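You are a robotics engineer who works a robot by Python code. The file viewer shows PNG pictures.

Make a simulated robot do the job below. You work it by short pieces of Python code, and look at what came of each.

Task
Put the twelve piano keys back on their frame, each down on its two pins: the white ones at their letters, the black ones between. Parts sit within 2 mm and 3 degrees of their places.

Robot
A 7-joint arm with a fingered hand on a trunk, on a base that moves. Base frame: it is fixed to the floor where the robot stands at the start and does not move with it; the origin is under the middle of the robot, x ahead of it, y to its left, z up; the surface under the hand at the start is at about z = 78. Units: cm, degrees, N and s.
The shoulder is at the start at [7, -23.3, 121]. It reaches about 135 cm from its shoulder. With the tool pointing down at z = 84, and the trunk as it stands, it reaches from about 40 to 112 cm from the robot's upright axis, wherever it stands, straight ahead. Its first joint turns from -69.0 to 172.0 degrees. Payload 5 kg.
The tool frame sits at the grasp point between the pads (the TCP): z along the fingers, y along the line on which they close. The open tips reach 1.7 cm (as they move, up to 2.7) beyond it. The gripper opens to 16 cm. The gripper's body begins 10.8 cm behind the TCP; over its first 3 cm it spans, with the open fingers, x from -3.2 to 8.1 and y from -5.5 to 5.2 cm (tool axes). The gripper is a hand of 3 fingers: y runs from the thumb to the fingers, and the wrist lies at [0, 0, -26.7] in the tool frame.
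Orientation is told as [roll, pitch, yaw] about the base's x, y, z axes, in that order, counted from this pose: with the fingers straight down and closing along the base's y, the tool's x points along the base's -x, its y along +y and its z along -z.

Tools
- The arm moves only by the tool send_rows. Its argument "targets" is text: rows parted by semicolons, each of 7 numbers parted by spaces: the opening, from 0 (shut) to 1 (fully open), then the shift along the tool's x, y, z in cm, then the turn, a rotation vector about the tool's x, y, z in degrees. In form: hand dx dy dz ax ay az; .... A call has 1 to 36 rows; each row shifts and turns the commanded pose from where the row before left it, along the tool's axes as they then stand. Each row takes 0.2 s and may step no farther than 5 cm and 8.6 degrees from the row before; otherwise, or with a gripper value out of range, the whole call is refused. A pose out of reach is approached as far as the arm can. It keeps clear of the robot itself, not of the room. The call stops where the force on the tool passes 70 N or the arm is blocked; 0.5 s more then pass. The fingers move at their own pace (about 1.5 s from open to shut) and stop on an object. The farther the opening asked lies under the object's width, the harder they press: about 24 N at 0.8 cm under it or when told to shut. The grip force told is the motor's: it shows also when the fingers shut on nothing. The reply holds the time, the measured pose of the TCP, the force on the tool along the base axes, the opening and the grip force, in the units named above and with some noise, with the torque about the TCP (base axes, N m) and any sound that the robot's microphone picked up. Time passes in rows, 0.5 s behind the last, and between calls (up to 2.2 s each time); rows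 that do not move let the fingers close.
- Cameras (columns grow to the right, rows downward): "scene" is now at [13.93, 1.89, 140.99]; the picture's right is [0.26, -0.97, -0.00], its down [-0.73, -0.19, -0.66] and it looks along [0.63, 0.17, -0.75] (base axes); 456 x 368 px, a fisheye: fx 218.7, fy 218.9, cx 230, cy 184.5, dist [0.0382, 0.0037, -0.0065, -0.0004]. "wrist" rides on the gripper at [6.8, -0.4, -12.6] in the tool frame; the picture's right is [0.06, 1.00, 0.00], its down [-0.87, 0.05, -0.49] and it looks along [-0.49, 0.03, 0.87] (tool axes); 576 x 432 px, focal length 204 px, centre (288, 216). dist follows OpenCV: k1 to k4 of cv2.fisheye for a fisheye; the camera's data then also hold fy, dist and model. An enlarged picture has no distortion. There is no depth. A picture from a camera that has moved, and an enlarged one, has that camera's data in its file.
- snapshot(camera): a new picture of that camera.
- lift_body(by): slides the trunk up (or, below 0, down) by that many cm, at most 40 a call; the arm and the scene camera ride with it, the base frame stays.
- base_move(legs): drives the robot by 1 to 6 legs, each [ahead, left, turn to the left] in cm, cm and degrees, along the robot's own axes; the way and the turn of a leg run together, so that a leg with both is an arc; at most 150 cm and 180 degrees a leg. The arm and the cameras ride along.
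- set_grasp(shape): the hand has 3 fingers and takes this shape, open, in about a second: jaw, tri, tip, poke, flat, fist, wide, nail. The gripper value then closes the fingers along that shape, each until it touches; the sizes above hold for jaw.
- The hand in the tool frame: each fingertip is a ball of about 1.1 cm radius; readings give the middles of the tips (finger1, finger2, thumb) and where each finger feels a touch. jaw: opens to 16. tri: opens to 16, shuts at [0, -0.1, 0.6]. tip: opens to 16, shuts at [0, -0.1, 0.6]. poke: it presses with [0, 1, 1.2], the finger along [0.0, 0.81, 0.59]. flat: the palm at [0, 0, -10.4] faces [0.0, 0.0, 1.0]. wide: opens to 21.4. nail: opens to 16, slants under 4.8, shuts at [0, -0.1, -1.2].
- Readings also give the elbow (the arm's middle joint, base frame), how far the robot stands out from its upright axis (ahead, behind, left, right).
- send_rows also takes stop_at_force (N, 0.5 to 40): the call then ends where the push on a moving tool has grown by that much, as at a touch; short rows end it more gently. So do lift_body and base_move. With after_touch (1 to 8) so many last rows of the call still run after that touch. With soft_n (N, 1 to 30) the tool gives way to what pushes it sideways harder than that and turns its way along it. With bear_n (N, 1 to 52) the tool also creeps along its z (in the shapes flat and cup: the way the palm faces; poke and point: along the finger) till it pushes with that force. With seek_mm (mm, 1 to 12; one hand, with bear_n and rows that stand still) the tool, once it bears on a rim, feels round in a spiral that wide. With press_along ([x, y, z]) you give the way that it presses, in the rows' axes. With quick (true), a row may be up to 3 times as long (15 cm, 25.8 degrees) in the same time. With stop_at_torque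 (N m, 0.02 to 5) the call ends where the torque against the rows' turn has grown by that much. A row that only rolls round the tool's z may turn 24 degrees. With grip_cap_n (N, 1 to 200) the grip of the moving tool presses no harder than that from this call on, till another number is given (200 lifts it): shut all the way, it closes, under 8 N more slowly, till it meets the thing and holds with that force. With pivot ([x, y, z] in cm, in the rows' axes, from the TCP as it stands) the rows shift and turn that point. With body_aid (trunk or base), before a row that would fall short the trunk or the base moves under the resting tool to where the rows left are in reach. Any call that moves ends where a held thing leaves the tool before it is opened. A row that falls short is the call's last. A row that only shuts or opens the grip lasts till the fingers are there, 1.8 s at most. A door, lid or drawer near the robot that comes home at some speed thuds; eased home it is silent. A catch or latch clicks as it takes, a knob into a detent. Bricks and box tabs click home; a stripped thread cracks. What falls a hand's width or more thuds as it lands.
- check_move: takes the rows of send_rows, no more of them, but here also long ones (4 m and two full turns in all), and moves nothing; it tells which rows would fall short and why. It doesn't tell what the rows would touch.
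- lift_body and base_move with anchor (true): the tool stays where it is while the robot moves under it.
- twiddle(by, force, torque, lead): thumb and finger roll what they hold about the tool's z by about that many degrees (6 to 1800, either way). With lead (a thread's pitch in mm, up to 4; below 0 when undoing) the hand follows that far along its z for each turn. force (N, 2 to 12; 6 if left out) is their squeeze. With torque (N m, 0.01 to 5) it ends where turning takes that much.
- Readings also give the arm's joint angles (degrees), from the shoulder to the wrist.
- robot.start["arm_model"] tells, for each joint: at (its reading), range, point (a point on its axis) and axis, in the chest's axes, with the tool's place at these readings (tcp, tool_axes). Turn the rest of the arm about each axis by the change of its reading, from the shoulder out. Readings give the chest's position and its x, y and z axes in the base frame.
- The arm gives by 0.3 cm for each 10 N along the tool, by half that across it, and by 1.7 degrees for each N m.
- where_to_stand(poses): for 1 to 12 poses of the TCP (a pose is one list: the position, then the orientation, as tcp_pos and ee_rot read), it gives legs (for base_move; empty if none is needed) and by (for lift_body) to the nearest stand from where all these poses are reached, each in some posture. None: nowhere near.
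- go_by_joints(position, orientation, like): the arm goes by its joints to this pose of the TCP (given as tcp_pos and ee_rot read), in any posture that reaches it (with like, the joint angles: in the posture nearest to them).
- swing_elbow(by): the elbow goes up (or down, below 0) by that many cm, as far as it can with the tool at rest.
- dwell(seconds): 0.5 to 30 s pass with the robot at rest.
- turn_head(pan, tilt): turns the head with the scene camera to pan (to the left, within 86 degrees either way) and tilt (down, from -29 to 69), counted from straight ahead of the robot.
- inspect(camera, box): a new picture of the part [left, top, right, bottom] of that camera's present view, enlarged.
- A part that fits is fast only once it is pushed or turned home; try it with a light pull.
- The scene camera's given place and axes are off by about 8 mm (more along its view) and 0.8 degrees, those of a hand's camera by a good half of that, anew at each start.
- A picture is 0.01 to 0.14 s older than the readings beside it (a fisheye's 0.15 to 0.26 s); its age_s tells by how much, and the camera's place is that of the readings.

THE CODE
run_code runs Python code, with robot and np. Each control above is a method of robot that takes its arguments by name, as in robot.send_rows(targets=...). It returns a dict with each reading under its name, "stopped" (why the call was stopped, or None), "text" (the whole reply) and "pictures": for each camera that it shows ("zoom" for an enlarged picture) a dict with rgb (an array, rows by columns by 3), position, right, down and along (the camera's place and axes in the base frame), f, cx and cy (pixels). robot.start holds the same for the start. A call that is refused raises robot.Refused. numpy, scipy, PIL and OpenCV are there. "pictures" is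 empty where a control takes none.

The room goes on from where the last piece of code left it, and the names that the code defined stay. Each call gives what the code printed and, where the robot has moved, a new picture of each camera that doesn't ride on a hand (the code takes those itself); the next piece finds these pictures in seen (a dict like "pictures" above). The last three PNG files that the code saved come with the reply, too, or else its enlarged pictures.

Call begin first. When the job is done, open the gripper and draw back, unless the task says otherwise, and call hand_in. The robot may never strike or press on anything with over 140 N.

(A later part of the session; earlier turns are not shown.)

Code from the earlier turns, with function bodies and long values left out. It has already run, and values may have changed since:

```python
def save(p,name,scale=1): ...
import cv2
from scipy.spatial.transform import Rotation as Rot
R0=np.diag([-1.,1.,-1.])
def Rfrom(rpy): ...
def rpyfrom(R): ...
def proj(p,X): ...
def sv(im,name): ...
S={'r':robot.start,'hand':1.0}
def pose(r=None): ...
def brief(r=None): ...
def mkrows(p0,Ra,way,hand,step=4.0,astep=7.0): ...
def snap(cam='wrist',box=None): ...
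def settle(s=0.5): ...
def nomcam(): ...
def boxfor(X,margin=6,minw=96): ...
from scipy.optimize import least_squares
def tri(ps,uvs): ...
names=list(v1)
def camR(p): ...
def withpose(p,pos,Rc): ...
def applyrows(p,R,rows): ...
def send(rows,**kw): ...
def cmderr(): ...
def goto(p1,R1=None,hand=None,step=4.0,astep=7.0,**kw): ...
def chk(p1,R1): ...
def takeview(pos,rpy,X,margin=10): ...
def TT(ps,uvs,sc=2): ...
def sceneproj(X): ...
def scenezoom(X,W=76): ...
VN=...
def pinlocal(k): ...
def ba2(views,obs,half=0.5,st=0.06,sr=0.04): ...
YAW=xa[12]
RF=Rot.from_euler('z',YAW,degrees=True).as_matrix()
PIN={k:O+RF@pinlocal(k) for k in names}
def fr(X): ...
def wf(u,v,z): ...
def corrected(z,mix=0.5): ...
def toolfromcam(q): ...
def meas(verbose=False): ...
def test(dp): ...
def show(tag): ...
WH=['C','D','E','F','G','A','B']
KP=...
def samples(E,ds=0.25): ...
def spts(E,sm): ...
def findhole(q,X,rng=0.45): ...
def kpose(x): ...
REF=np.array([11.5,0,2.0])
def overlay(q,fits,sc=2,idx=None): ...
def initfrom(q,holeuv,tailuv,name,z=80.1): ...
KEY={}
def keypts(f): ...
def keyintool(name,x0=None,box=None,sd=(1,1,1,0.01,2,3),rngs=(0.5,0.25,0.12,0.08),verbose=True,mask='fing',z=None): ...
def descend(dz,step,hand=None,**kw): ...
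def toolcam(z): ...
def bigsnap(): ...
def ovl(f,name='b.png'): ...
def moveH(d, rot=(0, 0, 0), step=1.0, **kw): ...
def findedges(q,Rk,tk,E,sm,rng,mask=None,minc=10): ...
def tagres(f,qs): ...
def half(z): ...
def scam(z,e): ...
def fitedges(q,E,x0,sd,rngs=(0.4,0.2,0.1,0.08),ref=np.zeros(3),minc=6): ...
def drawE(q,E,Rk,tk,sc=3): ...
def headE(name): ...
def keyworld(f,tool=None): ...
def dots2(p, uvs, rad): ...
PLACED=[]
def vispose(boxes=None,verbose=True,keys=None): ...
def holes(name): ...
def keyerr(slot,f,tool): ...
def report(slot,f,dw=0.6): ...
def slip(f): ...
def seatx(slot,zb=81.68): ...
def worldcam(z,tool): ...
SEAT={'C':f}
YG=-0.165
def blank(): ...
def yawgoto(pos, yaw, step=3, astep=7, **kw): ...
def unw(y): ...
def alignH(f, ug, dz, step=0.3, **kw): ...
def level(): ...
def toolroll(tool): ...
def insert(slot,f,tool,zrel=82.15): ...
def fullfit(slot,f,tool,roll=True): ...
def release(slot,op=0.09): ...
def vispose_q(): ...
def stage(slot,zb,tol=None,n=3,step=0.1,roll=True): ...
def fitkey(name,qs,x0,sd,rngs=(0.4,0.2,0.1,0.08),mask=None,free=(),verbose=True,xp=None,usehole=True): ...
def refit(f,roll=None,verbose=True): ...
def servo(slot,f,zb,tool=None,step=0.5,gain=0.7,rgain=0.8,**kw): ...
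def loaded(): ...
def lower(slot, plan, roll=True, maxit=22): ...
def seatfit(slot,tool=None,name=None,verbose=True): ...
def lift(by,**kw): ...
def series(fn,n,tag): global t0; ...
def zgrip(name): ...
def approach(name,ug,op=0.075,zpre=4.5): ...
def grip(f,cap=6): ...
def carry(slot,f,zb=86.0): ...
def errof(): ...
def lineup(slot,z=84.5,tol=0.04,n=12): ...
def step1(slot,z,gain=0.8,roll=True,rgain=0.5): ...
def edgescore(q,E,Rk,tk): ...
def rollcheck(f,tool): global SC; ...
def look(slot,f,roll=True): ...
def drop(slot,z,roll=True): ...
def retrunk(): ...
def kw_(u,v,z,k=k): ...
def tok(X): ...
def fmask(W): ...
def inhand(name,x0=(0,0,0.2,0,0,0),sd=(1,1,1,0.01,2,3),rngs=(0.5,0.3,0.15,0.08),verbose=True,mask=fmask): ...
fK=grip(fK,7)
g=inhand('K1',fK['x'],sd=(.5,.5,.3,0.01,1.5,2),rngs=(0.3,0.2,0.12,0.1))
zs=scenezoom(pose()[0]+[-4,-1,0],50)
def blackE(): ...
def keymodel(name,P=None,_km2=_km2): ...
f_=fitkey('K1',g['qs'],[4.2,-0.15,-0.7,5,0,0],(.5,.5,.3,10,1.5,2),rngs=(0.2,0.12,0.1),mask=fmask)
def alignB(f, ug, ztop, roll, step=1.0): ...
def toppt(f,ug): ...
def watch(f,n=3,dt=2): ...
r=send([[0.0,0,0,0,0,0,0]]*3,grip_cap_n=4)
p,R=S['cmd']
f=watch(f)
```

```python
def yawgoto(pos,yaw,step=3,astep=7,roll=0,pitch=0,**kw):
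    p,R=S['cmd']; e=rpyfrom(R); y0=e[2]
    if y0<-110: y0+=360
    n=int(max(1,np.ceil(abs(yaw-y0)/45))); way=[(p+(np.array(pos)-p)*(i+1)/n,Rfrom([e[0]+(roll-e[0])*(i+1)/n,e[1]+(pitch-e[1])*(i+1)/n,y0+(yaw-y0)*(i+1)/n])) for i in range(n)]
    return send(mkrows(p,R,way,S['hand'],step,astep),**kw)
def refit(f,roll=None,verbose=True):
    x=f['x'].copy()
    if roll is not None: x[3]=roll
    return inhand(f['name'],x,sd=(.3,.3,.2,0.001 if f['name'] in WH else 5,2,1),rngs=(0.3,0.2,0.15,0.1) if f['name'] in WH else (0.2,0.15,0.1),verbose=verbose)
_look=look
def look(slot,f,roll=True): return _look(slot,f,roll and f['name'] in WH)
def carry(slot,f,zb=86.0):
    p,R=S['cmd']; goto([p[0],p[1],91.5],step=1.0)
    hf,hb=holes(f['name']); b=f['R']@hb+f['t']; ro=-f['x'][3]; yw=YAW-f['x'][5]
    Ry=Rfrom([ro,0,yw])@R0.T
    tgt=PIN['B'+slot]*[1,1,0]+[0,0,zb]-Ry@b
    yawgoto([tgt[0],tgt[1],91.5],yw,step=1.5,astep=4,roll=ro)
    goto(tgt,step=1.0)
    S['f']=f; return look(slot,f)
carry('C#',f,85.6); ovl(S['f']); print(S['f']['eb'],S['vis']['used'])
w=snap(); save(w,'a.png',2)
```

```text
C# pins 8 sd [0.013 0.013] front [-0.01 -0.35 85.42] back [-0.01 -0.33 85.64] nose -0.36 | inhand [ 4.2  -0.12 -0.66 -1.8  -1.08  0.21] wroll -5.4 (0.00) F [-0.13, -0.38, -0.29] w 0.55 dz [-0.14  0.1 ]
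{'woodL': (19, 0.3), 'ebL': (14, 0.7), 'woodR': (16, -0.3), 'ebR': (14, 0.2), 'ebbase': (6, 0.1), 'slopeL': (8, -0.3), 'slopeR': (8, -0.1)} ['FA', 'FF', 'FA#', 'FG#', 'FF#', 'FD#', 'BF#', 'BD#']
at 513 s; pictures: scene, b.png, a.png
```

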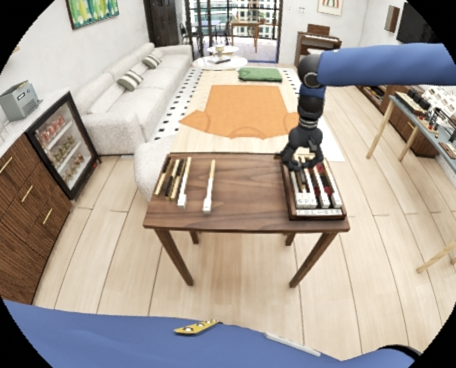

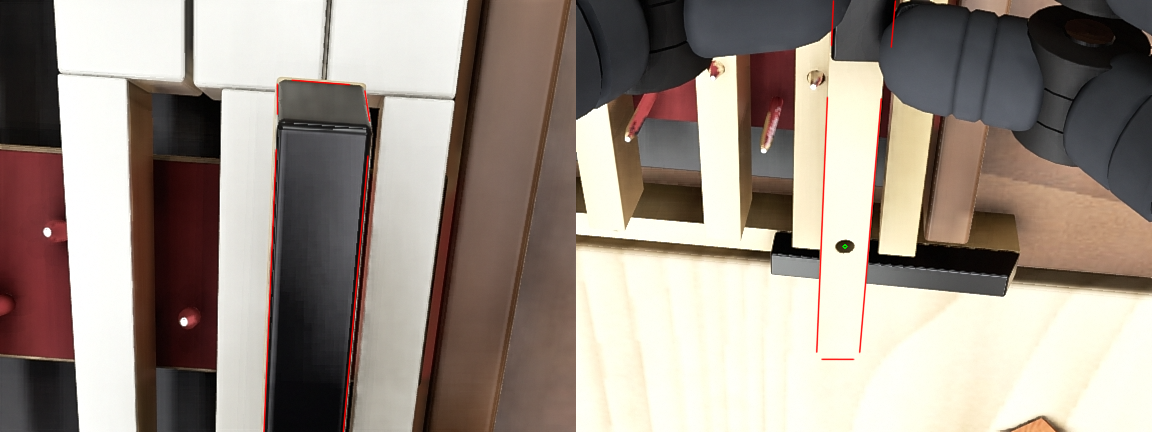

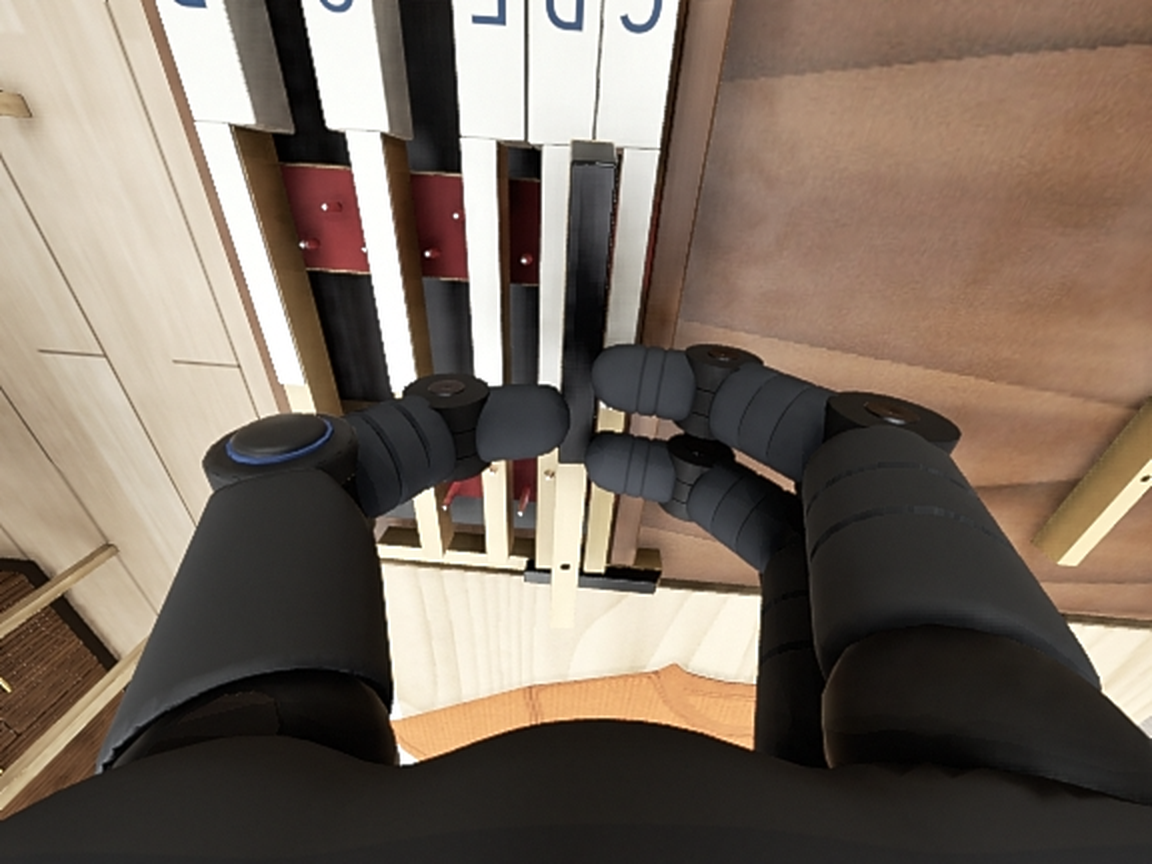

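```python
HM=np.zeros((864,1152),np.uint8)
cv2.fillPoly(HM,[np.array([(90,770),(205,490),(195,455),(240,412),(300,402),(400,390),(402,372),(480,368),(560,378),(577,420),(562,464),(492,472),(452,494),(386,524),(404,720),(404,864),(0,864)]),
  np.array([(586,343),(750,336),(830,386),(965,416),(1115,680),(1152,800),(1152,864),(748,864),(752,574),(688,528),(618,508),(578,472),(586,430)]),np.array([(0,712),(1152,712),(1152,864),(0,864)])],1)
HM=cv2.dilate(HM,np.ones((9,9),np.uint8))
def boxcorners(name):
    if name in WH:
        vh=-0.504-2.35*WH.index(name)-VN[name]
        return [np.array([[u,v,w_] for u in(5,26) for v in(-.63,.63) for w_ in(0,2.2)]),np.array([[u,v,w_] for u in(0,5) for v in(vh-1.13,vh+1.13) for w_ in(0,2.2)])]
    return [np.array([[u,v,w_] for u in(-.3,20.5) for v in(-.63,.63) for w_ in(0,2.0)]),np.array([[u,v,w_] for u in(-.3,9.5) for v in(-.61,.61) for w_ in(2.0,3.2)])]
def occmask(tool,held,handmask=True):
    full=worldcam(dict(f=204.5,cx=288.5,cy=216.5),tool); M=HM.copy() if handmask else np.zeros_like(HM); M2=np.zeros_like(HM)
    if held is not None:
        Rk,tk=keyworld(held,tool)
        for B in boxcorners(held['name']): cv2.fillConvexPoly(M2,cv2.convexHull((proj(full,B@Rk.T+tk)*2).astype(np.int32)),1)
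    Mb=np.zeros_like(HM)
    for s_,f in SEAT.items():
        if '#' in s_: cv2.fillConvexPoly(Mb,cv2.convexHull((proj(full,boxcorners('K')[1]@f['R'].T+f['t'])*2).astype(np.int32)),1)
    M|=cv2.dilate(M2,np.ones((11,11),np.uint8)); Mb=cv2.dilate(Mb,np.ones((5,5),np.uint8))
    def free(W,withblack=True):
        uv=(proj(full,W)*2).astype(int); ok=(uv[:,0]>=0)&(uv[:,0]<1152)&(uv[:,1]>=0)&(uv[:,1]<864); uv=np.clip(uv,0,[1151,863])
        return ok&(M[uv[:,1],uv[:,0]]==0)&((Mb[uv[:,1],uv[:,0]]==0)|(not withblack))
    return free
def seatedges():
    E=[];own=[]
    for s_,f in SEAT.items():
        for a,b,inn,pol,tag in keymodel(f['name'])[0]:
            if tag in('front','slope','ivend','ebbase'): continue
            parts=[(a,(a+b)/2),((a+b)/2,b)] if tag in('iv','wood','eb') else [(a,b)]
            for a_,b_ in parts: E.append((f['R']@a_+f['t'],f['R']@b_+f['t'],f['R']@inn,pol,tag)); own.append(s_)
    return E,own
def vispose(boxes=None,verbose=True,usepins=True,usekeys=True,held='auto'):
    held=(S['f'] if S['hand']==0 else None) if isinstance(held,str) else held
    keys=[k for k in names if k[1:] not in PLACED]; X=np.array([PIN[k] for k in keys]).reshape(-1,3)
    if boxes is None:
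        c=proj(nomcam(),wf(0,-7.5,83))[0]; c=int(np.clip(c,240,336))
        boxes=[[c-128,16,c+128,208],[c-96,190,c+96,334]]
    zs=[snap(box=b) for b in boxes]; q0s=[corrected(z) for z in zs]; Rc=camR(q0s[0]); p0=q0s[0]['position']
    def cams(e): return [withpose(q,p0+e[:3],Rot.from_rotvec(e[3:],degrees=True).as_matrix()@Rc) for q in q0s]
    E,own=seatedges(); sm=samples(E); ej=np.array([j for j,t in sm]); W=spts(E,sm); isb=np.array(['#' in own[j] and E[j][4]=='eb' for j in ej])
    minc=np.array([25 if abs(E[j][3])==1 else (12 if E[j][3]==0 else 8) for j in ej])
    e=np.zeros(6)
    for it,rng in enumerate((0.22,0.12,0.07)):
        qs=cams(e); free=occmask(toolfromcam(qs[0]),held); vis=np.where(isb,free(W,False),free(W))
        po=[]
        for q in qs:
            if len(X) and usepins:
                o=dots2(q,proj(q,X),0.1*q['f']/((X-q['position'])@q['along'])); ok=~np.isnan(o[:,0])&free(X)
                if it: ok&=np.linalg.norm(np.nan_to_num(o-proj(q,X)),axis=1)<1.5
                po.append((X[ok],o[ok],[k for k,b_ in zip(keys,ok) if b_]))
            else: po.append((np.zeros((0,3)),np.zeros((0,2)),[]))
        eo=[]
        for q in qs:
            L=[]
            if usekeys:
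                uv,n2,ok=findedges(q,np.eye(3),np.zeros(3),E,sm,rng,None,minc); ok&=vis; r=((proj(q,W)-uv)*n2).sum(1)
                for j in range(len(E)):
                    m=np.where(ok&(ej==j))[0]
                    if len(m)<4 or np.median(abs(r[m]-np.median(r[m])))>0.4: continue
                    i=m[len(m)//2]; sg=np.hypot(0.25,0.02*q['f']/np.linalg.norm(W[i]-q['position']))
                    L.append((W[i],proj(q,W[i])-n2[i]*np.median(r[m]),n2[i],sg,own[j]+E[j][4]))
            eo.append(L)
        def res(e):
            r=[]
            for q,(Xp,o,_),L in zip(cams(e),po,eo):
                if len(Xp): r.append(((proj(q,Xp)-o)/0.2).ravel())
                if L: r.append(((proj(q,np.array([l[0] for l in L]))-np.array([l[1] for l in L]))*np.array([l[2] for l in L])).sum(1)/np.array([l[3] for l in L]))
            return np.concatenate(r+[e[:3]/0.1,e[3:]/0.04])
        s=least_squares(res,e,loss='soft_l1' if it<2 else 'cauchy',f_scale=1.5); e=s.x
    sd=np.sqrt(np.diag(np.linalg.inv(s.jac.T@s.jac))); used=sorted(set(k for p_ in po for k in p_[2])); el=[l[4] for L in eo for l in L]
    if verbose: print('  vis pins',len(used),'edges',len(el),'seams',sum('seam' in t or 'tail' in t for t in el),'e',np.round(e,3),'sd',np.round(sd[:3],3),'mad',np.round(np.median(abs(s.fun[:-6])),2))
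    S['vis']=dict(qs=cams(e),used=used,raw=zs,sd=sd,el=el)
    return toolfromcam(cams(e)[0])
for kw in (dict(usekeys=False),dict(usepins=False),{}):
    t=vispose(**kw); print(np.round(fr(t[0]),3),np.round(rpyfrom(t[1]),2))
print(S['vis']['el']); sv(np.hstack([overlay(q,SEAT.values(),1) for q in S['vis']['qs']]),'a.png')
```

```text
vis pins 8 edges 0 seams 0 e [ 0.068  0.    -0.031 -0.018  0.013  0.005] sd [0.013 0.015 0.013] mad 0.29
[ 5.253 -1.406 88.184] [-3.64  0.08 12.79]
  vis pins 0 edges 38 seams 5 e [ 0.07   0.007 -0.004 -0.014  0.012  0.004] sd [0.015 0.014 0.018] mad 0.64
[ 5.257 -1.399 88.212] [-3.64  0.08 12.79]
  vis pins 8 edges 39 seams 5 e [ 0.075  0.013 -0.028 -0.05   0.031 -0.005] sd [0.016 0.019 0.016] mad 0.47
[ 5.257 -1.402 88.185] [-3.67  0.11 12.78]
['Chead', 'Civ', 'Civ', 'Chead', 'Cseam', 'Ehead', 'Eiv', 'Eiv', 'Ehead', 'Eiv', 'Eiv', 'Eseam', 'Bhead', 'Biv', 'Biv', 'Biv', 'Biv', 'Ghead', 'Giv', 'Giv', 'Ghead', 'Giv', 'Giv', 'Gseam', 'Dhead', 'Dhead', 'Div', 'Div', 'Dseam', 'Cwood', 'Cwood', 'Ctail', 'Ewood', 'Ewood', 'Ewood', 'Gwood', 'Gwood', 'Dwood', 'Dwood']
at 513 s; pictures: a.png
```

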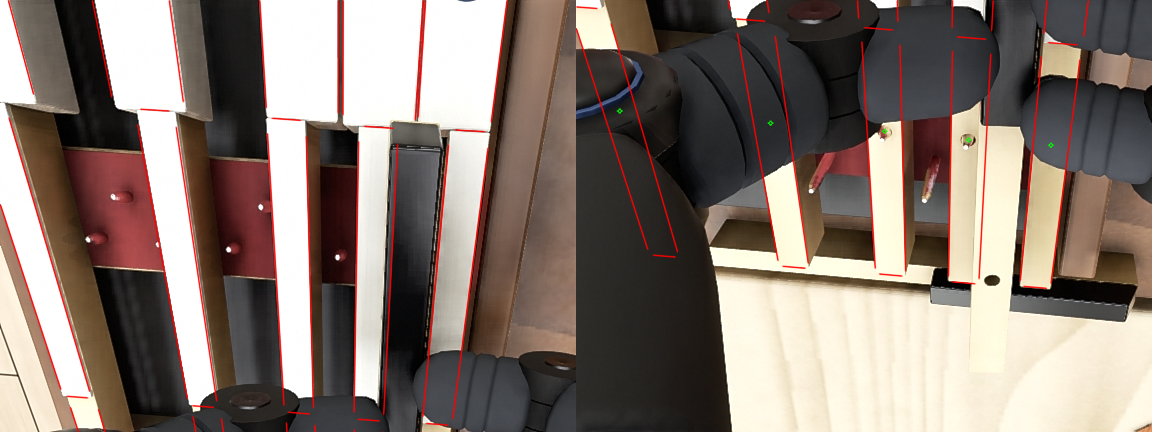

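```python
def lineup(slot,z=84.5,tol=0.04,n=12):
    for i in range(n):
        a,b,hd=S['err']; Rk,_=keyworld(S['f'],S['tool']); rv=RF.T@Rot.from_matrix(RF@Rk.T).as_rotvec(degrees=True)
        if errof()<tol+0.003*i and abs(b[2]-z)<0.15 and abs(rv[0])<0.8 and abs(rv[1])<0.9: return True
        big=abs(rv).max()>1.5
        servo(slot,S['f'],z+(0.4 if big else 0),S['tool'],step=2.0,astep=1.5,gain=0.85,rgain=0.9 if big else 0.6); look(slot,S['f'],roll=True)
    return False
ok=lineup('C#'); print(ok)
if ok: ok=drop('C#',83.55); print(ok)
ovl(S['f']); SC=snap('scene'); zs=scenezoom(wf(1,-2,84),50); save(zs,'a.png',1.5)
```

```text
C# pins 8 sd [0.012 0.012] front [ 0.04  0.05 85.04] back [ 0.04  0.08 84.94] nose 0.05 | inhand [ 4.22 -0.12 -0.63 -2.02 -0.52  0.21] wroll -1.0 (0.00) F [0.08, -0.11, -0.48] w 0.55 dz [ 0.11 -0.02]
C# pins 8 sd [0.017 0.017] front [ 0.05  0.06 84.55] back [ 0.05  0.07 84.54] nose 0.06 | inhand [ 4.22 -0.12 -0.63 -1.78 -0.5   0.19] wroll -0.2 (0.00) F [-0.03, 0.24, -0.51] w 0.55 dz [ 0. -0.]
C# pins 8 sd [0.012 0.012] front [-0.07 -0.08 84.3 ] back [-0.07 -0.06 84.41] nose -0.08 | inhand [ 4.21 -0.12 -0.66 -2.18 -1.06  0.22] wroll -0.6 (0.00) F [0.22, -0.06, -0.35] w 0.55 dz [-0.11  0.01]
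C# pins 8 sd [0.02  0.022] front [ 0.03  0.04 84.65] back [ 0.03  0.05 84.52] nose 0.03 | inhand [ 4.22 -0.12 -0.63 -2.15 -0.57  0.21] wroll -0.0 (0.00) F [-0.17, 0.09, -0.39] w 0.55 dz [ 0.09 -0.01]
C# pins 8 sd [0.012 0.015] front [ 0.03  0.02 84.54] back [ 0.03  0.04 84.51] nose 0.02 | inhand [ 4.22 -0.12 -0.63 -2.04 -0.55  0.21] wroll 0.2 (0.00) F [-0.04, 0.21, -0.21] w 0.55 dz [ 0. -0.]
True
C# pins 8 sd [0.01  0.011] front [-0.01  0.01 83.54] back [-0.01  0.03 83.59] nose 0.01 | inhand [ 4.21 -0.12 -0.66 -1.92 -0.95  0.21] wroll 0.2 (0.00) F [-0.15, -0.1, -0.44] w 0.55 dz [-0.08  0.  ]
True
at 523 s; pictures: scene, b.png, a.png
```

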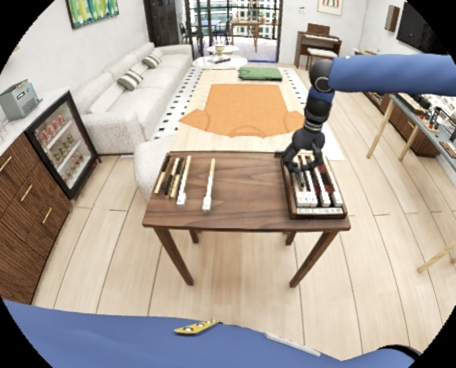

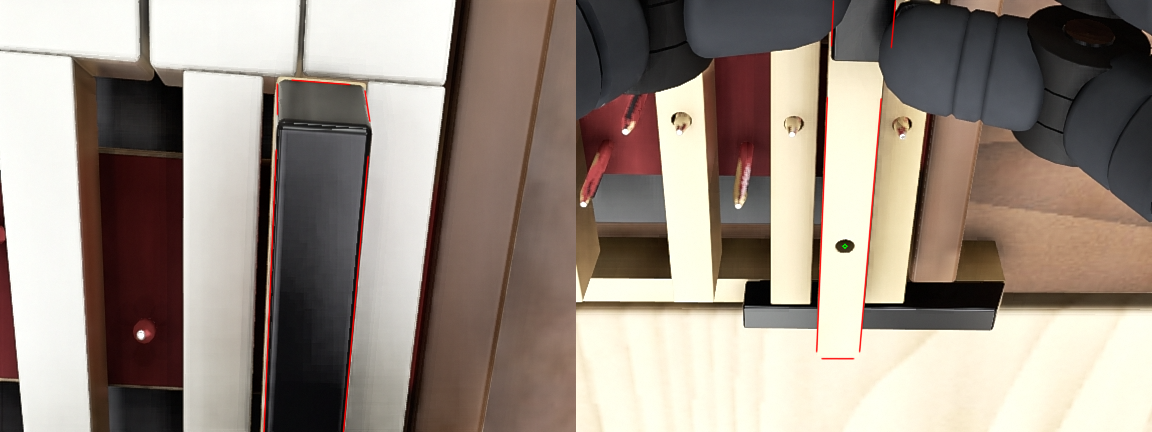

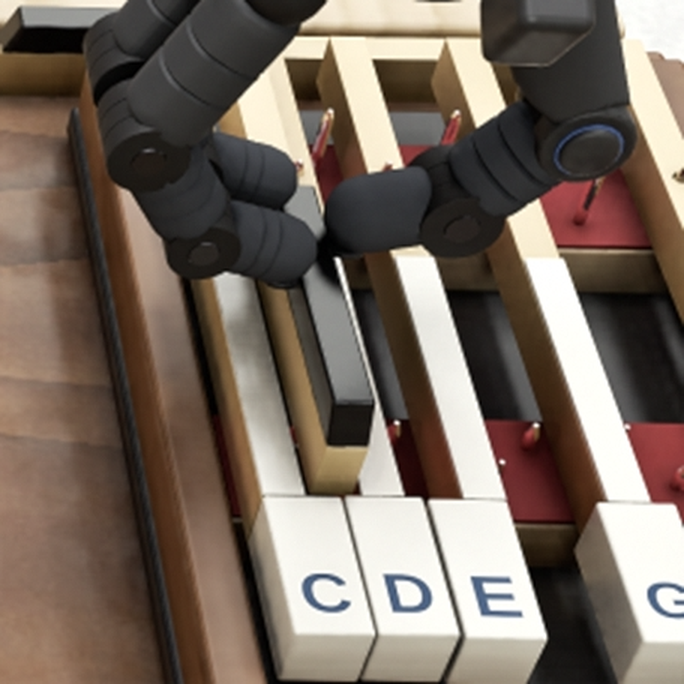

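```python
def release(slot,op=0.075):
    r=send([[op,0,0,0,0,0,0]]*3); print('released',r['width'],r.get('touch'),r['mean force'])
    lift(3.0); goto(S['cmd'][0],Rfrom([0,0,YAW])); send([[0.3,0,0,0,0,0,0]]*2); retrunk(); settle()
    if slot not in PLACED: PLACED.append(slot)
    SEAT.pop(slot,None)
    f=seatfit(slot); SEAT[slot]=f; sv(overlay(f['q'],[f],1.5),'a.png')
    global SC
    SC=snap('scene'); zs=scenezoom(wf(3,-7.5,83),70); save(zs,'b.png',1.5); return f
ok=drop('C#',82.1); a,b,hd=S['err']; print(ok); assert max(a[2],b[2])<82.35
f=release('C#')
```

```text
C# pins 4 sd [0.013 0.037] front [-0.01  0.1  81.99] back [-0.01  0.14 82.05] nose 0.09 | inhand [ 4.17 -0.08 -0.65 -1.19 -0.89  0.29] wroll 1.0 (0.00) F [0.12, -0.08, -0.35] w 0.55 dz [0.02 0.  ]
True
released 1.1 None [-0.05, -0.16, -0.21]
seat C# front [-0.27  0.   82.88] back [-0.3   0.04 82.13] {'woodL': (35, -0.3), 'ebL': (30, 2.0), 'woodR': (35, 0.3), 'ebR': (32, 4.1), 'tail': (7, -0.0)}
at 529 s; pictures: scene, a.png, b.png
```

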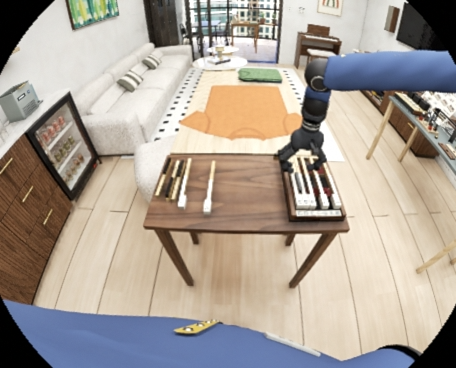

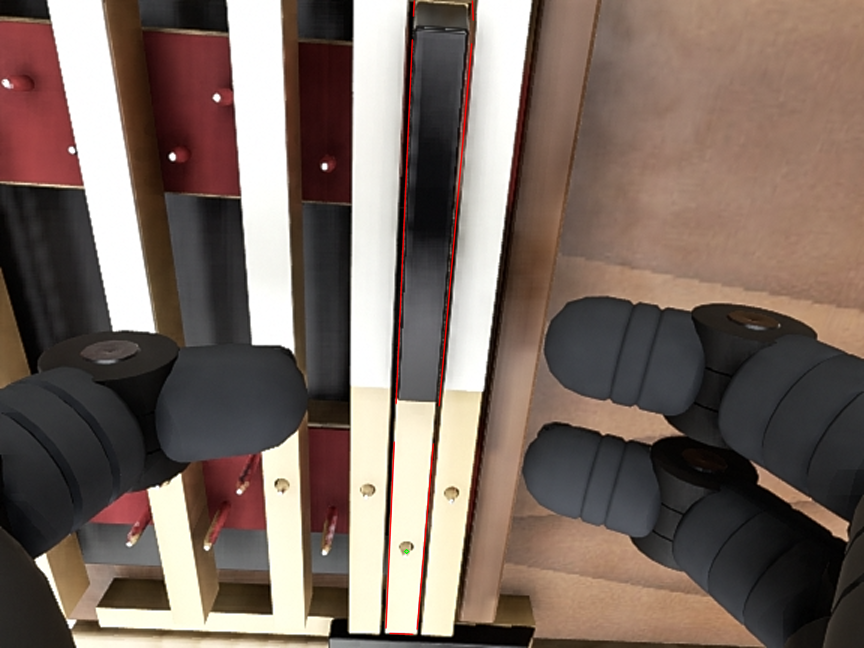

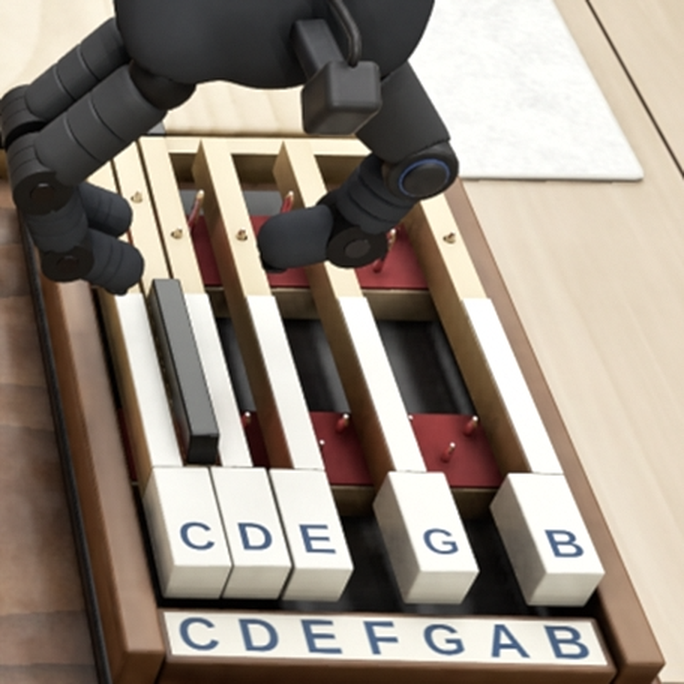

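```python
def nominal(slot):
    Rk,t=kpose(seatx(slot)); return dict(name=slot if slot in WH else 'K',R=Rk,t=t-Rk@REF,x=seatx(slot),P=dict(KP))
SEAT['C#']=nominal('C#')
def seatedges():
    E=[];own=[]
    for s_,f in SEAT.items():
        if '#' in s_: continue
        for a,b,inn,pol,tag in keymodel(f['name'])[0]:
            if tag in('front','slope','ivend','ebbase'): continue
            parts=[(a,(a+b)/2),((a+b)/2,b)] if tag in('iv','wood','eb') else [(a,b)]
            for a_,b_ in parts: E.append((f['R']@a_+f['t'],f['R']@b_+f['t'],f['R']@inn,pol,tag)); own.append(s_)
    return E,own
def blackseat(slot,tool=None):
    tool=tool or vispose(verbose=False); f0=nominal(slot); z=snap(box=boxfor(keypts(f0),8)); q=worldcam(z,tool); A=np.array
    out={}
    for tag,E in {'ebony back':[(A([9.49,-.4,3.16]),A([9.49,.4,3.16]),A([0,0,-1.]),-1,'x')],'tail':[(A([20.5,-.4,2.]),A([20.5,.4,2.]),A([0,0,-1.]),0,'x')]}.items():
        sm=[(0,t) for t in np.linspace(0,1,7)]; uv,n2,ok=findedges(q,f0['R'],f0['t'],E,sm,0.5,None,10); W=spts(E,sm)@f0['R'].T+f0['t']
        s=((proj(q,W+[0,0,0.1])-proj(q,W))*n2).sum(1)/0.1; dz=((uv-proj(q,W))*n2).sum(1)/s
        out[tag]=round(float(np.median(dz[ok])),2) if ok.any() else None
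    print('black seat',slot,'height over nominal',out); f0['q']=q; return f0
f=blackseat('C#')
def release(slot,op=0.075):
    r=send([[op,0,0,0,0,0,0]]*3); print('released',r['width'],r.get('touch'),r['mean force'])
    lift(3.0); goto(S['cmd'][0],Rfrom([0,0,YAW])); send([[0.3,0,0,0,0,0,0]]*2); retrunk(); settle()
    if slot not in PLACED: PLACED.append(slot)
    SEAT.pop(slot,None)
    if '#' in slot: SEAT[slot]=nominal(slot); f=blackseat(slot)
    else: f=seatfit(slot); SEAT[slot]=f
    sv(overlay(f['q'],[f],1.5),'a.png')
    global SC
    SC=snap('scene'); zs=scenezoom(wf(3,-7.5,83),70); save(zs,'b.png',1.5); return f
def approach(name,ug,op=0.07,roll=2.0,ztop=0.55,zpre=4.0,zsafe=91):
    k=KEY[name]; top=2.2 if name in WH else 3.2; G=k['R']@np.array([ug,0,2.0])+k['t']; yaw=unw(k['x'][5]); zt=78.1+top
    p,R=S['cmd']
    if p[2]<zsafe: goto([p[0],p[1],zsafe],step=2)
    send([[0.2,0,0,0,0,0,0]])
    yawgoto([G[0],G[1],zsafe],yaw); goto([G[0],G[1],zt-ztop+zpre],step=2); settle()
    e=S['r']['ee_rot']; Rz=Rot.from_euler('z',e[2],degrees=True).as_matrix(); goto(S['cmd'][0],Rz@Rot.from_euler('xy',[-e[0],-e[1]],degrees=True).as_matrix()@Rz.T@S['cmd'][1]); settle()
    z=snap(box=[140,0,440,300]); q=toolcam(z)
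    p,R=toolfromcam(corrected(z)); RH=R@R0.T
    x0=[*(RH.T@(k['R']@REF+k['t']-p)),*Rot.from_matrix(RH.T@k['R']).as_euler('xyz',degrees=True)]
    f=fitkey(name,[q],x0,(.5,.5,.15,0.01,.3,2),rngs=(0.45,0.3,0.15,0.1)); sv(overlay(q,[f],1.5),'a.png')
    send([[op,0,0,0,0,0,0]])
    def guess(zt_): 
        Rr=Rot.from_euler('x',roll,degrees=True).as_matrix(); return [*(np.array([0,YG,zt_])+Rr@(REF-[ug,0,top])),roll,0,0]
    kw=dict(sd=(.5,.5,.2,0.01,.3,2),rngs=(0.3,0.2,0.12,0.1),verbose=False)
    alignB(f,ug,ztop-0.7,roll,step=1.5); f=inhand(name,guess(ztop-0.7),**kw)
    for i in range(5):
        P_=toppt(f,ug)
        if i==0 or abs(P_[1]-YG)>0.08 or abs(f['x'][5])>0.5: r=alignB(f,ug,ztop,roll)
        else: lift(P_[2]-ztop); r=settle()
        f=inhand(name,guess(ztop),**kw); P_=toppt(f,ug)
        print('  grip point',np.round(P_-[0,YG,ztop],3),'yaw',round(f['x'][5],2),'touch',r.get('touch'),'F',r['mean force'],'w',r['width'],r['ee_rot'])
        if abs(P_[1]-YG)<0.1 and -0.04<P_[2]-ztop<0.06: break
    print(np.round(f['x'],3),f['eb']); ovl(f); return f
def grip(f,cap=5):
    name=f['name']
    r=send([[0.0,0,0,0,0,0,0]]*3,grip_cap_n=cap); print('closed w',r['width'],'g',r['grasp_force'],'touch',r.get('touch'),r['mean force'])
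    assert len(r.get('touch') or [])==3 and all(t is not None for t in r['touch']), 'not three touches'
    goto(S['cmd'][0]+[0,0,0.6],step=0.15); r=settle(1.0); g=refit(f); r=settle(2.0); g2=refit(g); print('  lifted',r['width'],r['mean force'])
    ovl(g2); assert abs(g2['x'][2]-f['x'][2])<0.15 and abs(g2['x'][3]-f['x'][3])<4, 'key slipped'
    return g2
fA=approach('A',11.3,roll=1.5); fA=grip(fA,5)
```

```text
black seat C# height over nominal {'ebony back': -0.06, 'tail': 0.01}
A [ 0.171 -0.284 -3.61   0.104  0.335  0.059] sd [0.009 0.006 0.033 0.227 0.032] {} hole [[0.0, -0.0]] {'headL': (17, 0.1), 'ivL': (37, 0.1), 'woodL': (40, 0.0), 'headR': (17, 0.0), 'ivR': (37, 0.0), 'woodR': (40, 0.0), 'seam': (7, 0.0), 'ivend': (7, -0.2)}
  grip point [0.084 0.032 0.082] yaw 0.01 touch None F [0.01, -0.21, 0.16] w 1.13 [-1.1, 0.0, 12.9]
  grip point [0.089 0.033 0.075] yaw 0.01 touch None F [0.18, -0.21, -0.19] w 1.13 [-1.1, 0.0, 12.9]
  grip point [ 0.064 -0.005 -0.079] yaw 0.01 touch None F [0.03, -0.14, 0.19] w 1.13 [-1.1, 0.0, 12.9]
  grip point [ 0.093 -0.033  0.029] yaw 0.01 touch None F [-0.02, 0.34, -0.16] w 1.13 [-1.1, 0.0, 12.9]
[ 0.293 -0.192  0.379  1.5    0.048  0.011] {'headL': (14, 0.0), 'ivL': (7, -0.0), 'woodL': (40, -0.2), 'headR': (13, 0.1), 'ivR': (8, -0.1), 'woodR': (40, -0.3), 'seam': (7, -0.0), 'tail': (7, 0.0)}
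closed w 0.49 g 4.8 touch [[1.42, 0.46, -0.27], [-1.53, 0.47, -0.27], [0.11, -0.65, -0.17]] [-0.02, 0.13, 0.5]
A [ 0.288 -0.14   0.344  1.5   -0.167  0.147] sd [0.003 0.002 0.012 0.071 0.013] {} hole [[0.0, -0.0]] {'headL': (14, -0.1), 'ivL': (7, 0.1), 'woodL': (40, -0.2), 'headR': (13, 0.1), 'ivR': (8, -0.2), 'woodR': (40, -0.3), 'seam': (7, -0.0), 'tail': (7, -0.0)}
A [ 0.288 -0.14   0.344  1.5   -0.169  0.147] sd [0.003 0.002 0.012 0.072 0.013] {} hole [[0.0, -0.0]] {'headL': (14, -0.1), 'ivL': (7, 0.1), 'woodL': (40, -0.2), 'headR': (13, 0.1), 'ivR': (8, -0.2), 'woodR': (40, -0.3), 'seam': (7, -0.0), 'tail': (7, -0.0)}
  lifted 0.48 [-0.02, -0.09, -0.19]
at 550 s; pictures: scene, a.png, b.png
```

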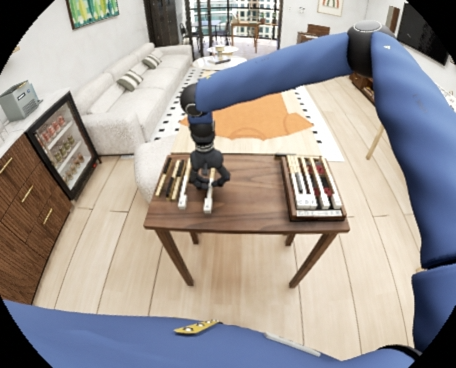

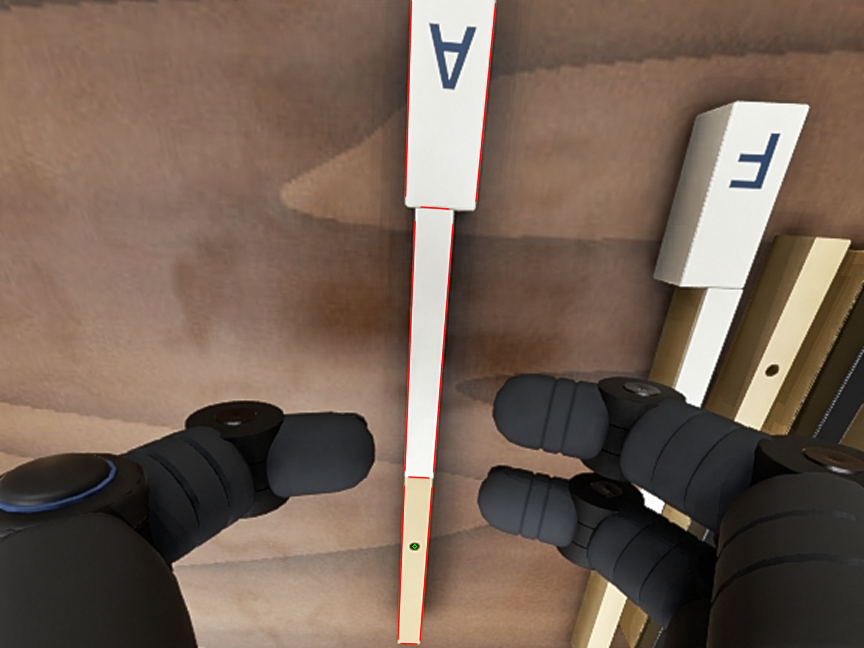

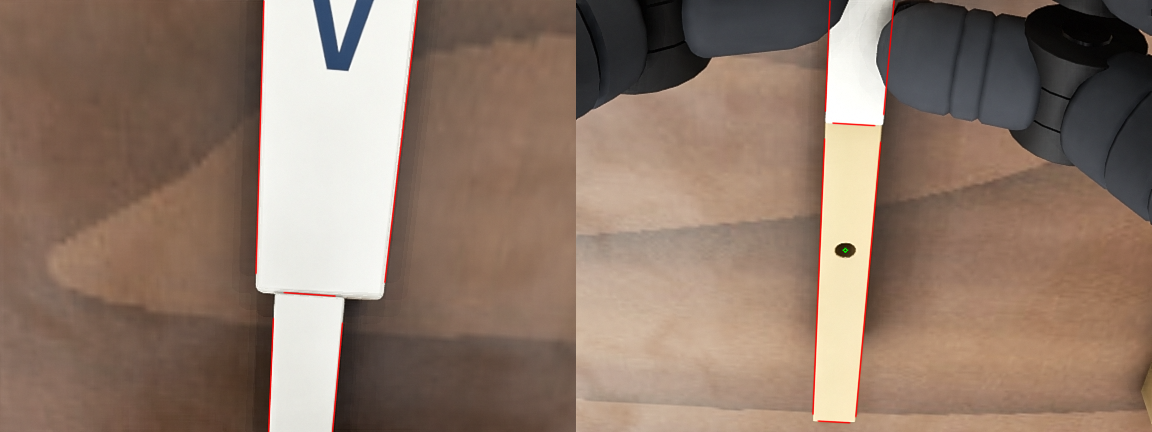

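```python
carry('A',fA,85.6); ok=lineup('A'); print(ok); ovl(S['f'])
```

```text
A pins 8 sd [0.01  0.014] front [-0.21  0.26 85.53] back [-0.21  0.19 85.34] nose 0.31 | inhand [ 0.29 -0.14  0.27  2.69  1.05  0.12] wroll 1.0 (0.76) F [-0.06, -0.19, -0.74] w 0.37 dz [ 0.01 -0.23]
A pins 9 sd [0.011 0.011] front [-0.09 -0.14 84.58] back [-0.09 -0.11 84.49] nose -0.15 | inhand [ 0.29 -0.14  0.27  2.87  1.07  0.1 ] wroll 0.7 (0.79) F [-0.01, 0.17, -0.22] w 0.38 dz [ 0.01 -0.  ]
A pins 9 sd [0.01  0.011] front [-0.02 -0.02 84.53] back [-0.02  0.02 84.45] nose -0.05 | inhand [ 0.29 -0.13  0.27  1.18  0.95  0.15] wroll -1.4 (0.81) F [-0.13, -0.22, -0.16] w 0.35 dz [-0.01  0.01]
A pins 9 sd [0.01  0.012] front [ 0.03  0.03 84.48] back [ 0.03 -0.03 84.49] nose 0.07 | inhand [ 0.29 -0.13  0.27  0.99  0.94  0.16] wroll -1.0 (0.82) F [-0.13, 0.09, -0.28] w 0.35 dz [-0.  0.]
A pins 9 sd [0.011 0.012] front [-0.01 -0.05 84.58] back [-0.01 -0.07 84.57] nose -0.05 | inhand [ 0.29 -0.11  0.3  -0.38  0.97  0.06] wroll -1.5 (0.81) F [0.05, -0.49, -0.25] w 0.42 dz [0.03 0.02]
A pins 8 sd [0.01  0.014] front [-0.05  0.07 84.93] back [-0.05  0.06 84.9 ] nose 0.08 | inhand [ 0.29 -0.11  0.3  -0.67  0.96  0.06] wroll -0.7 (0.77) F [-0.1, 0.3, -0.57] w 0.42 dz [-0.  0.]
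A pins 7 sd [0.01  0.011] front [ 0.01  0.08 84.57] back [ 0.01  0.07 84.63] nose 0.09 | inhand [ 0.29 -0.11  0.3  -0.72  0.99  0.06] wroll -0.1 (0.83) F [0.11, -0.17, -0.34] w 0.42 dz [0.01 0.  ]
A pins 7 sd [0.012 0.013] front [-0.03 -0.03 84.44] back [-0.03 -0.04 84.39] nose -0.02 | inhand [ 0.29 -0.11  0.29 -0.66  0.91  0.05] wroll -0.0 (0.83) F [0.08, -0.06, -0.2] w 0.42 dz [-0.02 -0.  ]
True
at 572 s; pictures: scene, c.png, b.png
```

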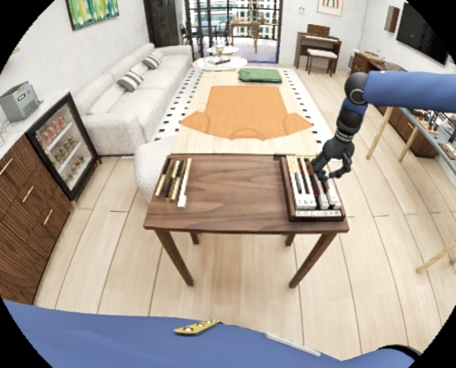

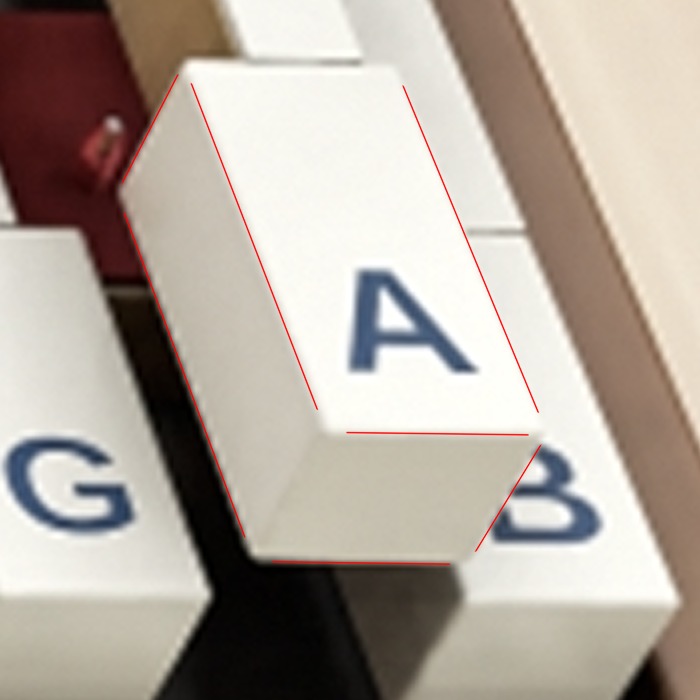

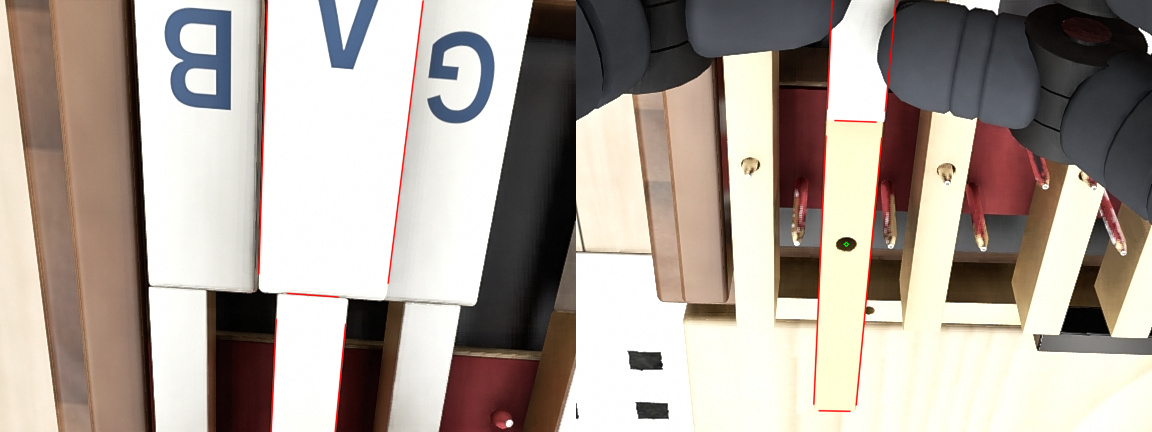

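```python
def seat(slot,zrel=82.18):
    ok=drop(slot,83.55,roll=False)
    if max(S['dz'])>0.12:
        look(slot,S['f'],False)
        a,b,hd=S['err']; assert max(a[2],b[2])<83.75,'held up at the top'
    if not ok or errof()>0.06:
        ok=step1(slot,82.9,roll=False)
        if not ok or errof()>0.08: ok=step1(slot,82.9,roll=False)
        assert max(S['dz'])<0.15 and errof()<0.13,'off line'
    ok=drop(slot,zrel,roll=False); a,b,hd=S['err']; print(ok); assert max(a[2],b[2])<82.42,'held up'
    return release(slot)
f=seat('A')
```

```text
A pins 8 sd [0.009 0.011] front [-0.03 -0.05 83.6 ] back [-0.03 -0.04 83.55] nose -0.07 | inhand [ 0.29 -0.1   0.3  -0.66  0.98  0.15] wroll 0.1 (0.00) F [0.1, -0.18, -0.39] w 0.42 dz [ 0.01 -0.  ]
A pins 4 sd [0.009 0.011] front [-0.02 -0.05 82.21] back [-0.02 -0.04 82.15] nose -0.05 | inhand [ 0.29 -0.1   0.31 -0.66  1.03  0.1 ] wroll 0.0 (0.00) F [0.11, 0.36, -0.28] w 0.42 dz [0.02 0.01]
True
released 1.07 None [0.05, -0.02, -0.16]
seat A front [ 0.03  0.05 81.59] back [ 0.03 -0.01 81.73] {'headL': (17, -0.0), 'ivL': (37, 0.1), 'woodL': (38, -0.0), 'headR': (16, 0.4), 'ivR': (37, 0.4), 'woodR': (36, 0.3), 'seam': (7, 0.0), 'ivend': (7, -0.0), 'tail': (3, 0.0)}
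at 581 s; pictures: scene, a.png, b.png
```

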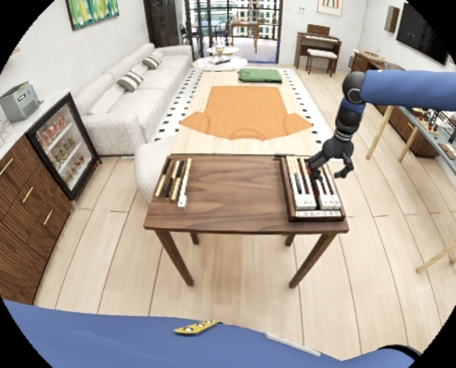

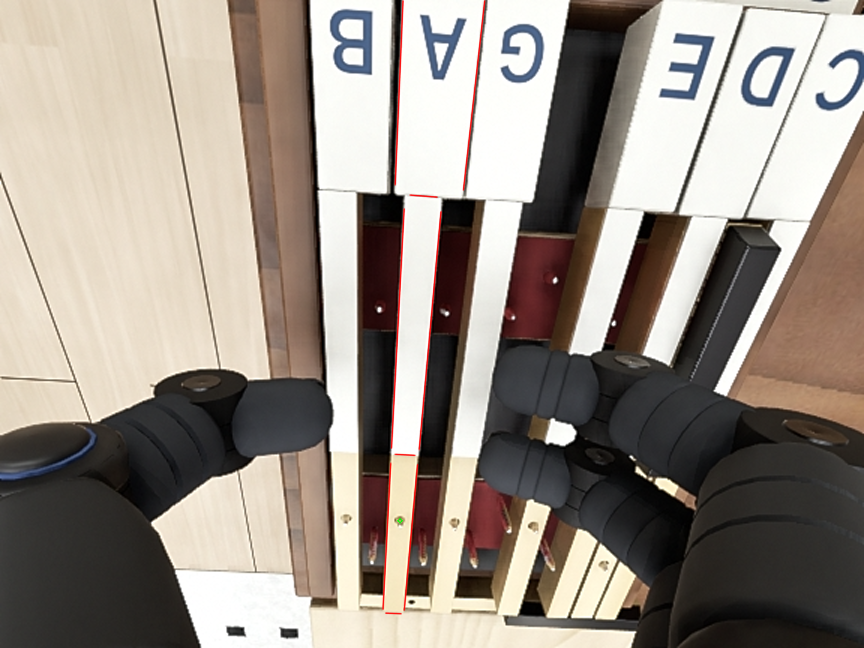

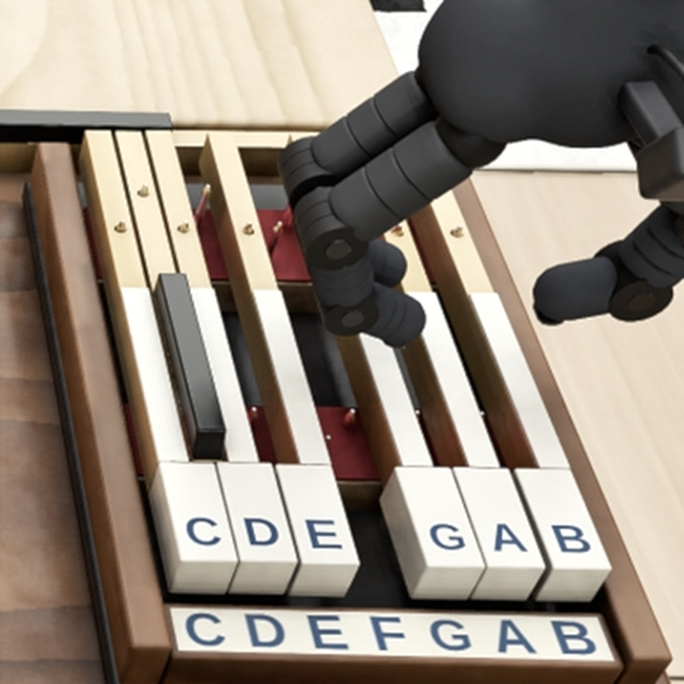

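```python
def reseat(slots,tool=None):
    tool=tool or vispose(verbose=False)
    for s_ in slots:
        x0=seatx(s_,81.69); z=snap(box=boxfor(keypts(nominal(s_)),4)); q=worldcam(z,tool); free=occmask(tool,None,False)
        f=fitkey(s_,[q],x0,[.05,.05,.001,0.001,0.001,0.3],rngs=(0.15,0.1,0.08),verbose=False,usehole=False,mask=free); f['q']=q
        hf,hb=holes(s_); a=fr(f['R']@hf+f['t'])-fr(PIN['F'+s_])*[1,1,0]; b=fr(f['R']@hb+f['t'])-fr(PIN['B'+s_])*[1,1,0]
        print(s_,np.round(a,2),np.round(b,2),f['eb']); SEAT[s_]=f
reseat(['G','A','B'])
fK=approach('K3',7.3,roll=2.5); 
SC=snap('scene'); zs=scenezoom(pose()[0],50); save(zs,'c.png',1.5)
```

```text
G [-0.02  0.02 81.69] [-0.02  0.03 81.69] {'headL': (17, 0.1), 'ivL': (37, 0.1), 'woodL': (37, 0.2), 'headR': (17, -0.2), 'ivR': (37, 0.2), 'woodR': (39, 0.1), 'seam': (7, -0.0), 'ivend': (6, 0.1), 'tail': (1, -0.1)}
A [ 0.01  0.04 81.69] [ 0.01 -0.01 81.69] {'headL': (17, -0.2), 'ivL': (37, 0.2), 'woodL': (38, 0.0), 'headR': (16, 0.1), 'ivR': (37, 0.3), 'woodR': (37, 0.3), 'seam': (7, 0.0), 'ivend': (7, -0.1), 'tail': (4, 0.0)}
B [ 0.02 -0.04 81.69] [ 0.02  0.02 81.69] {'headL': (16, 0.3), 'ivL': (37, 0.3), 'woodL': (38, 0.2), 'headR': (16, -0.1), 'ivR': (33, 0.0), 'woodR': (40, 0.2), 'seam': (7, 0.0), 'ivend': (1, 0.1)}
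K3 [ 4.227 -0.238 -4.575  0.165 -0.333  0.144] sd [0.014 0.008 0.026 0.242 0.039] {} hole [[0.1, -0.0]] {'woodL': (35, 0.1), 'ebL': (34, 0.1), 'woodR': (35, 0.3), 'ebR': (27, -0.0), 'ebbase': (6, 0.1), 'tail': (7, -0.0), 'slopeL': (8, -0.2), 'slopeR': (8, -0.5)}
  grip point [ 0.036 -0.148  0.081] yaw 0.19 touch None F [-0.05, -0.12, -0.02] w 1.09 [-2.3, 0.1, 12.7]
  grip point [ 0.033 -0.066  0.023] yaw 0.19 touch None F [0.33, 0.04, 0.02] w 1.09 [-2.3, 0.1, 12.7]
[ 4.233 -0.165 -0.625  2.5   -0.01   0.19 ] {'woodL': (31, 0.1), 'ebL': (14, -0.3), 'woodR': (30, -0.0), 'ebR': (14, -0.2), 'ebbase': (6, 0.1), 'tail': (7, -0.2), 'slopeL': (8, -0.2), 'slopeR': (8, -0.4)}
at 597 s; pictures: scene, a.png, b.png, c.png
```

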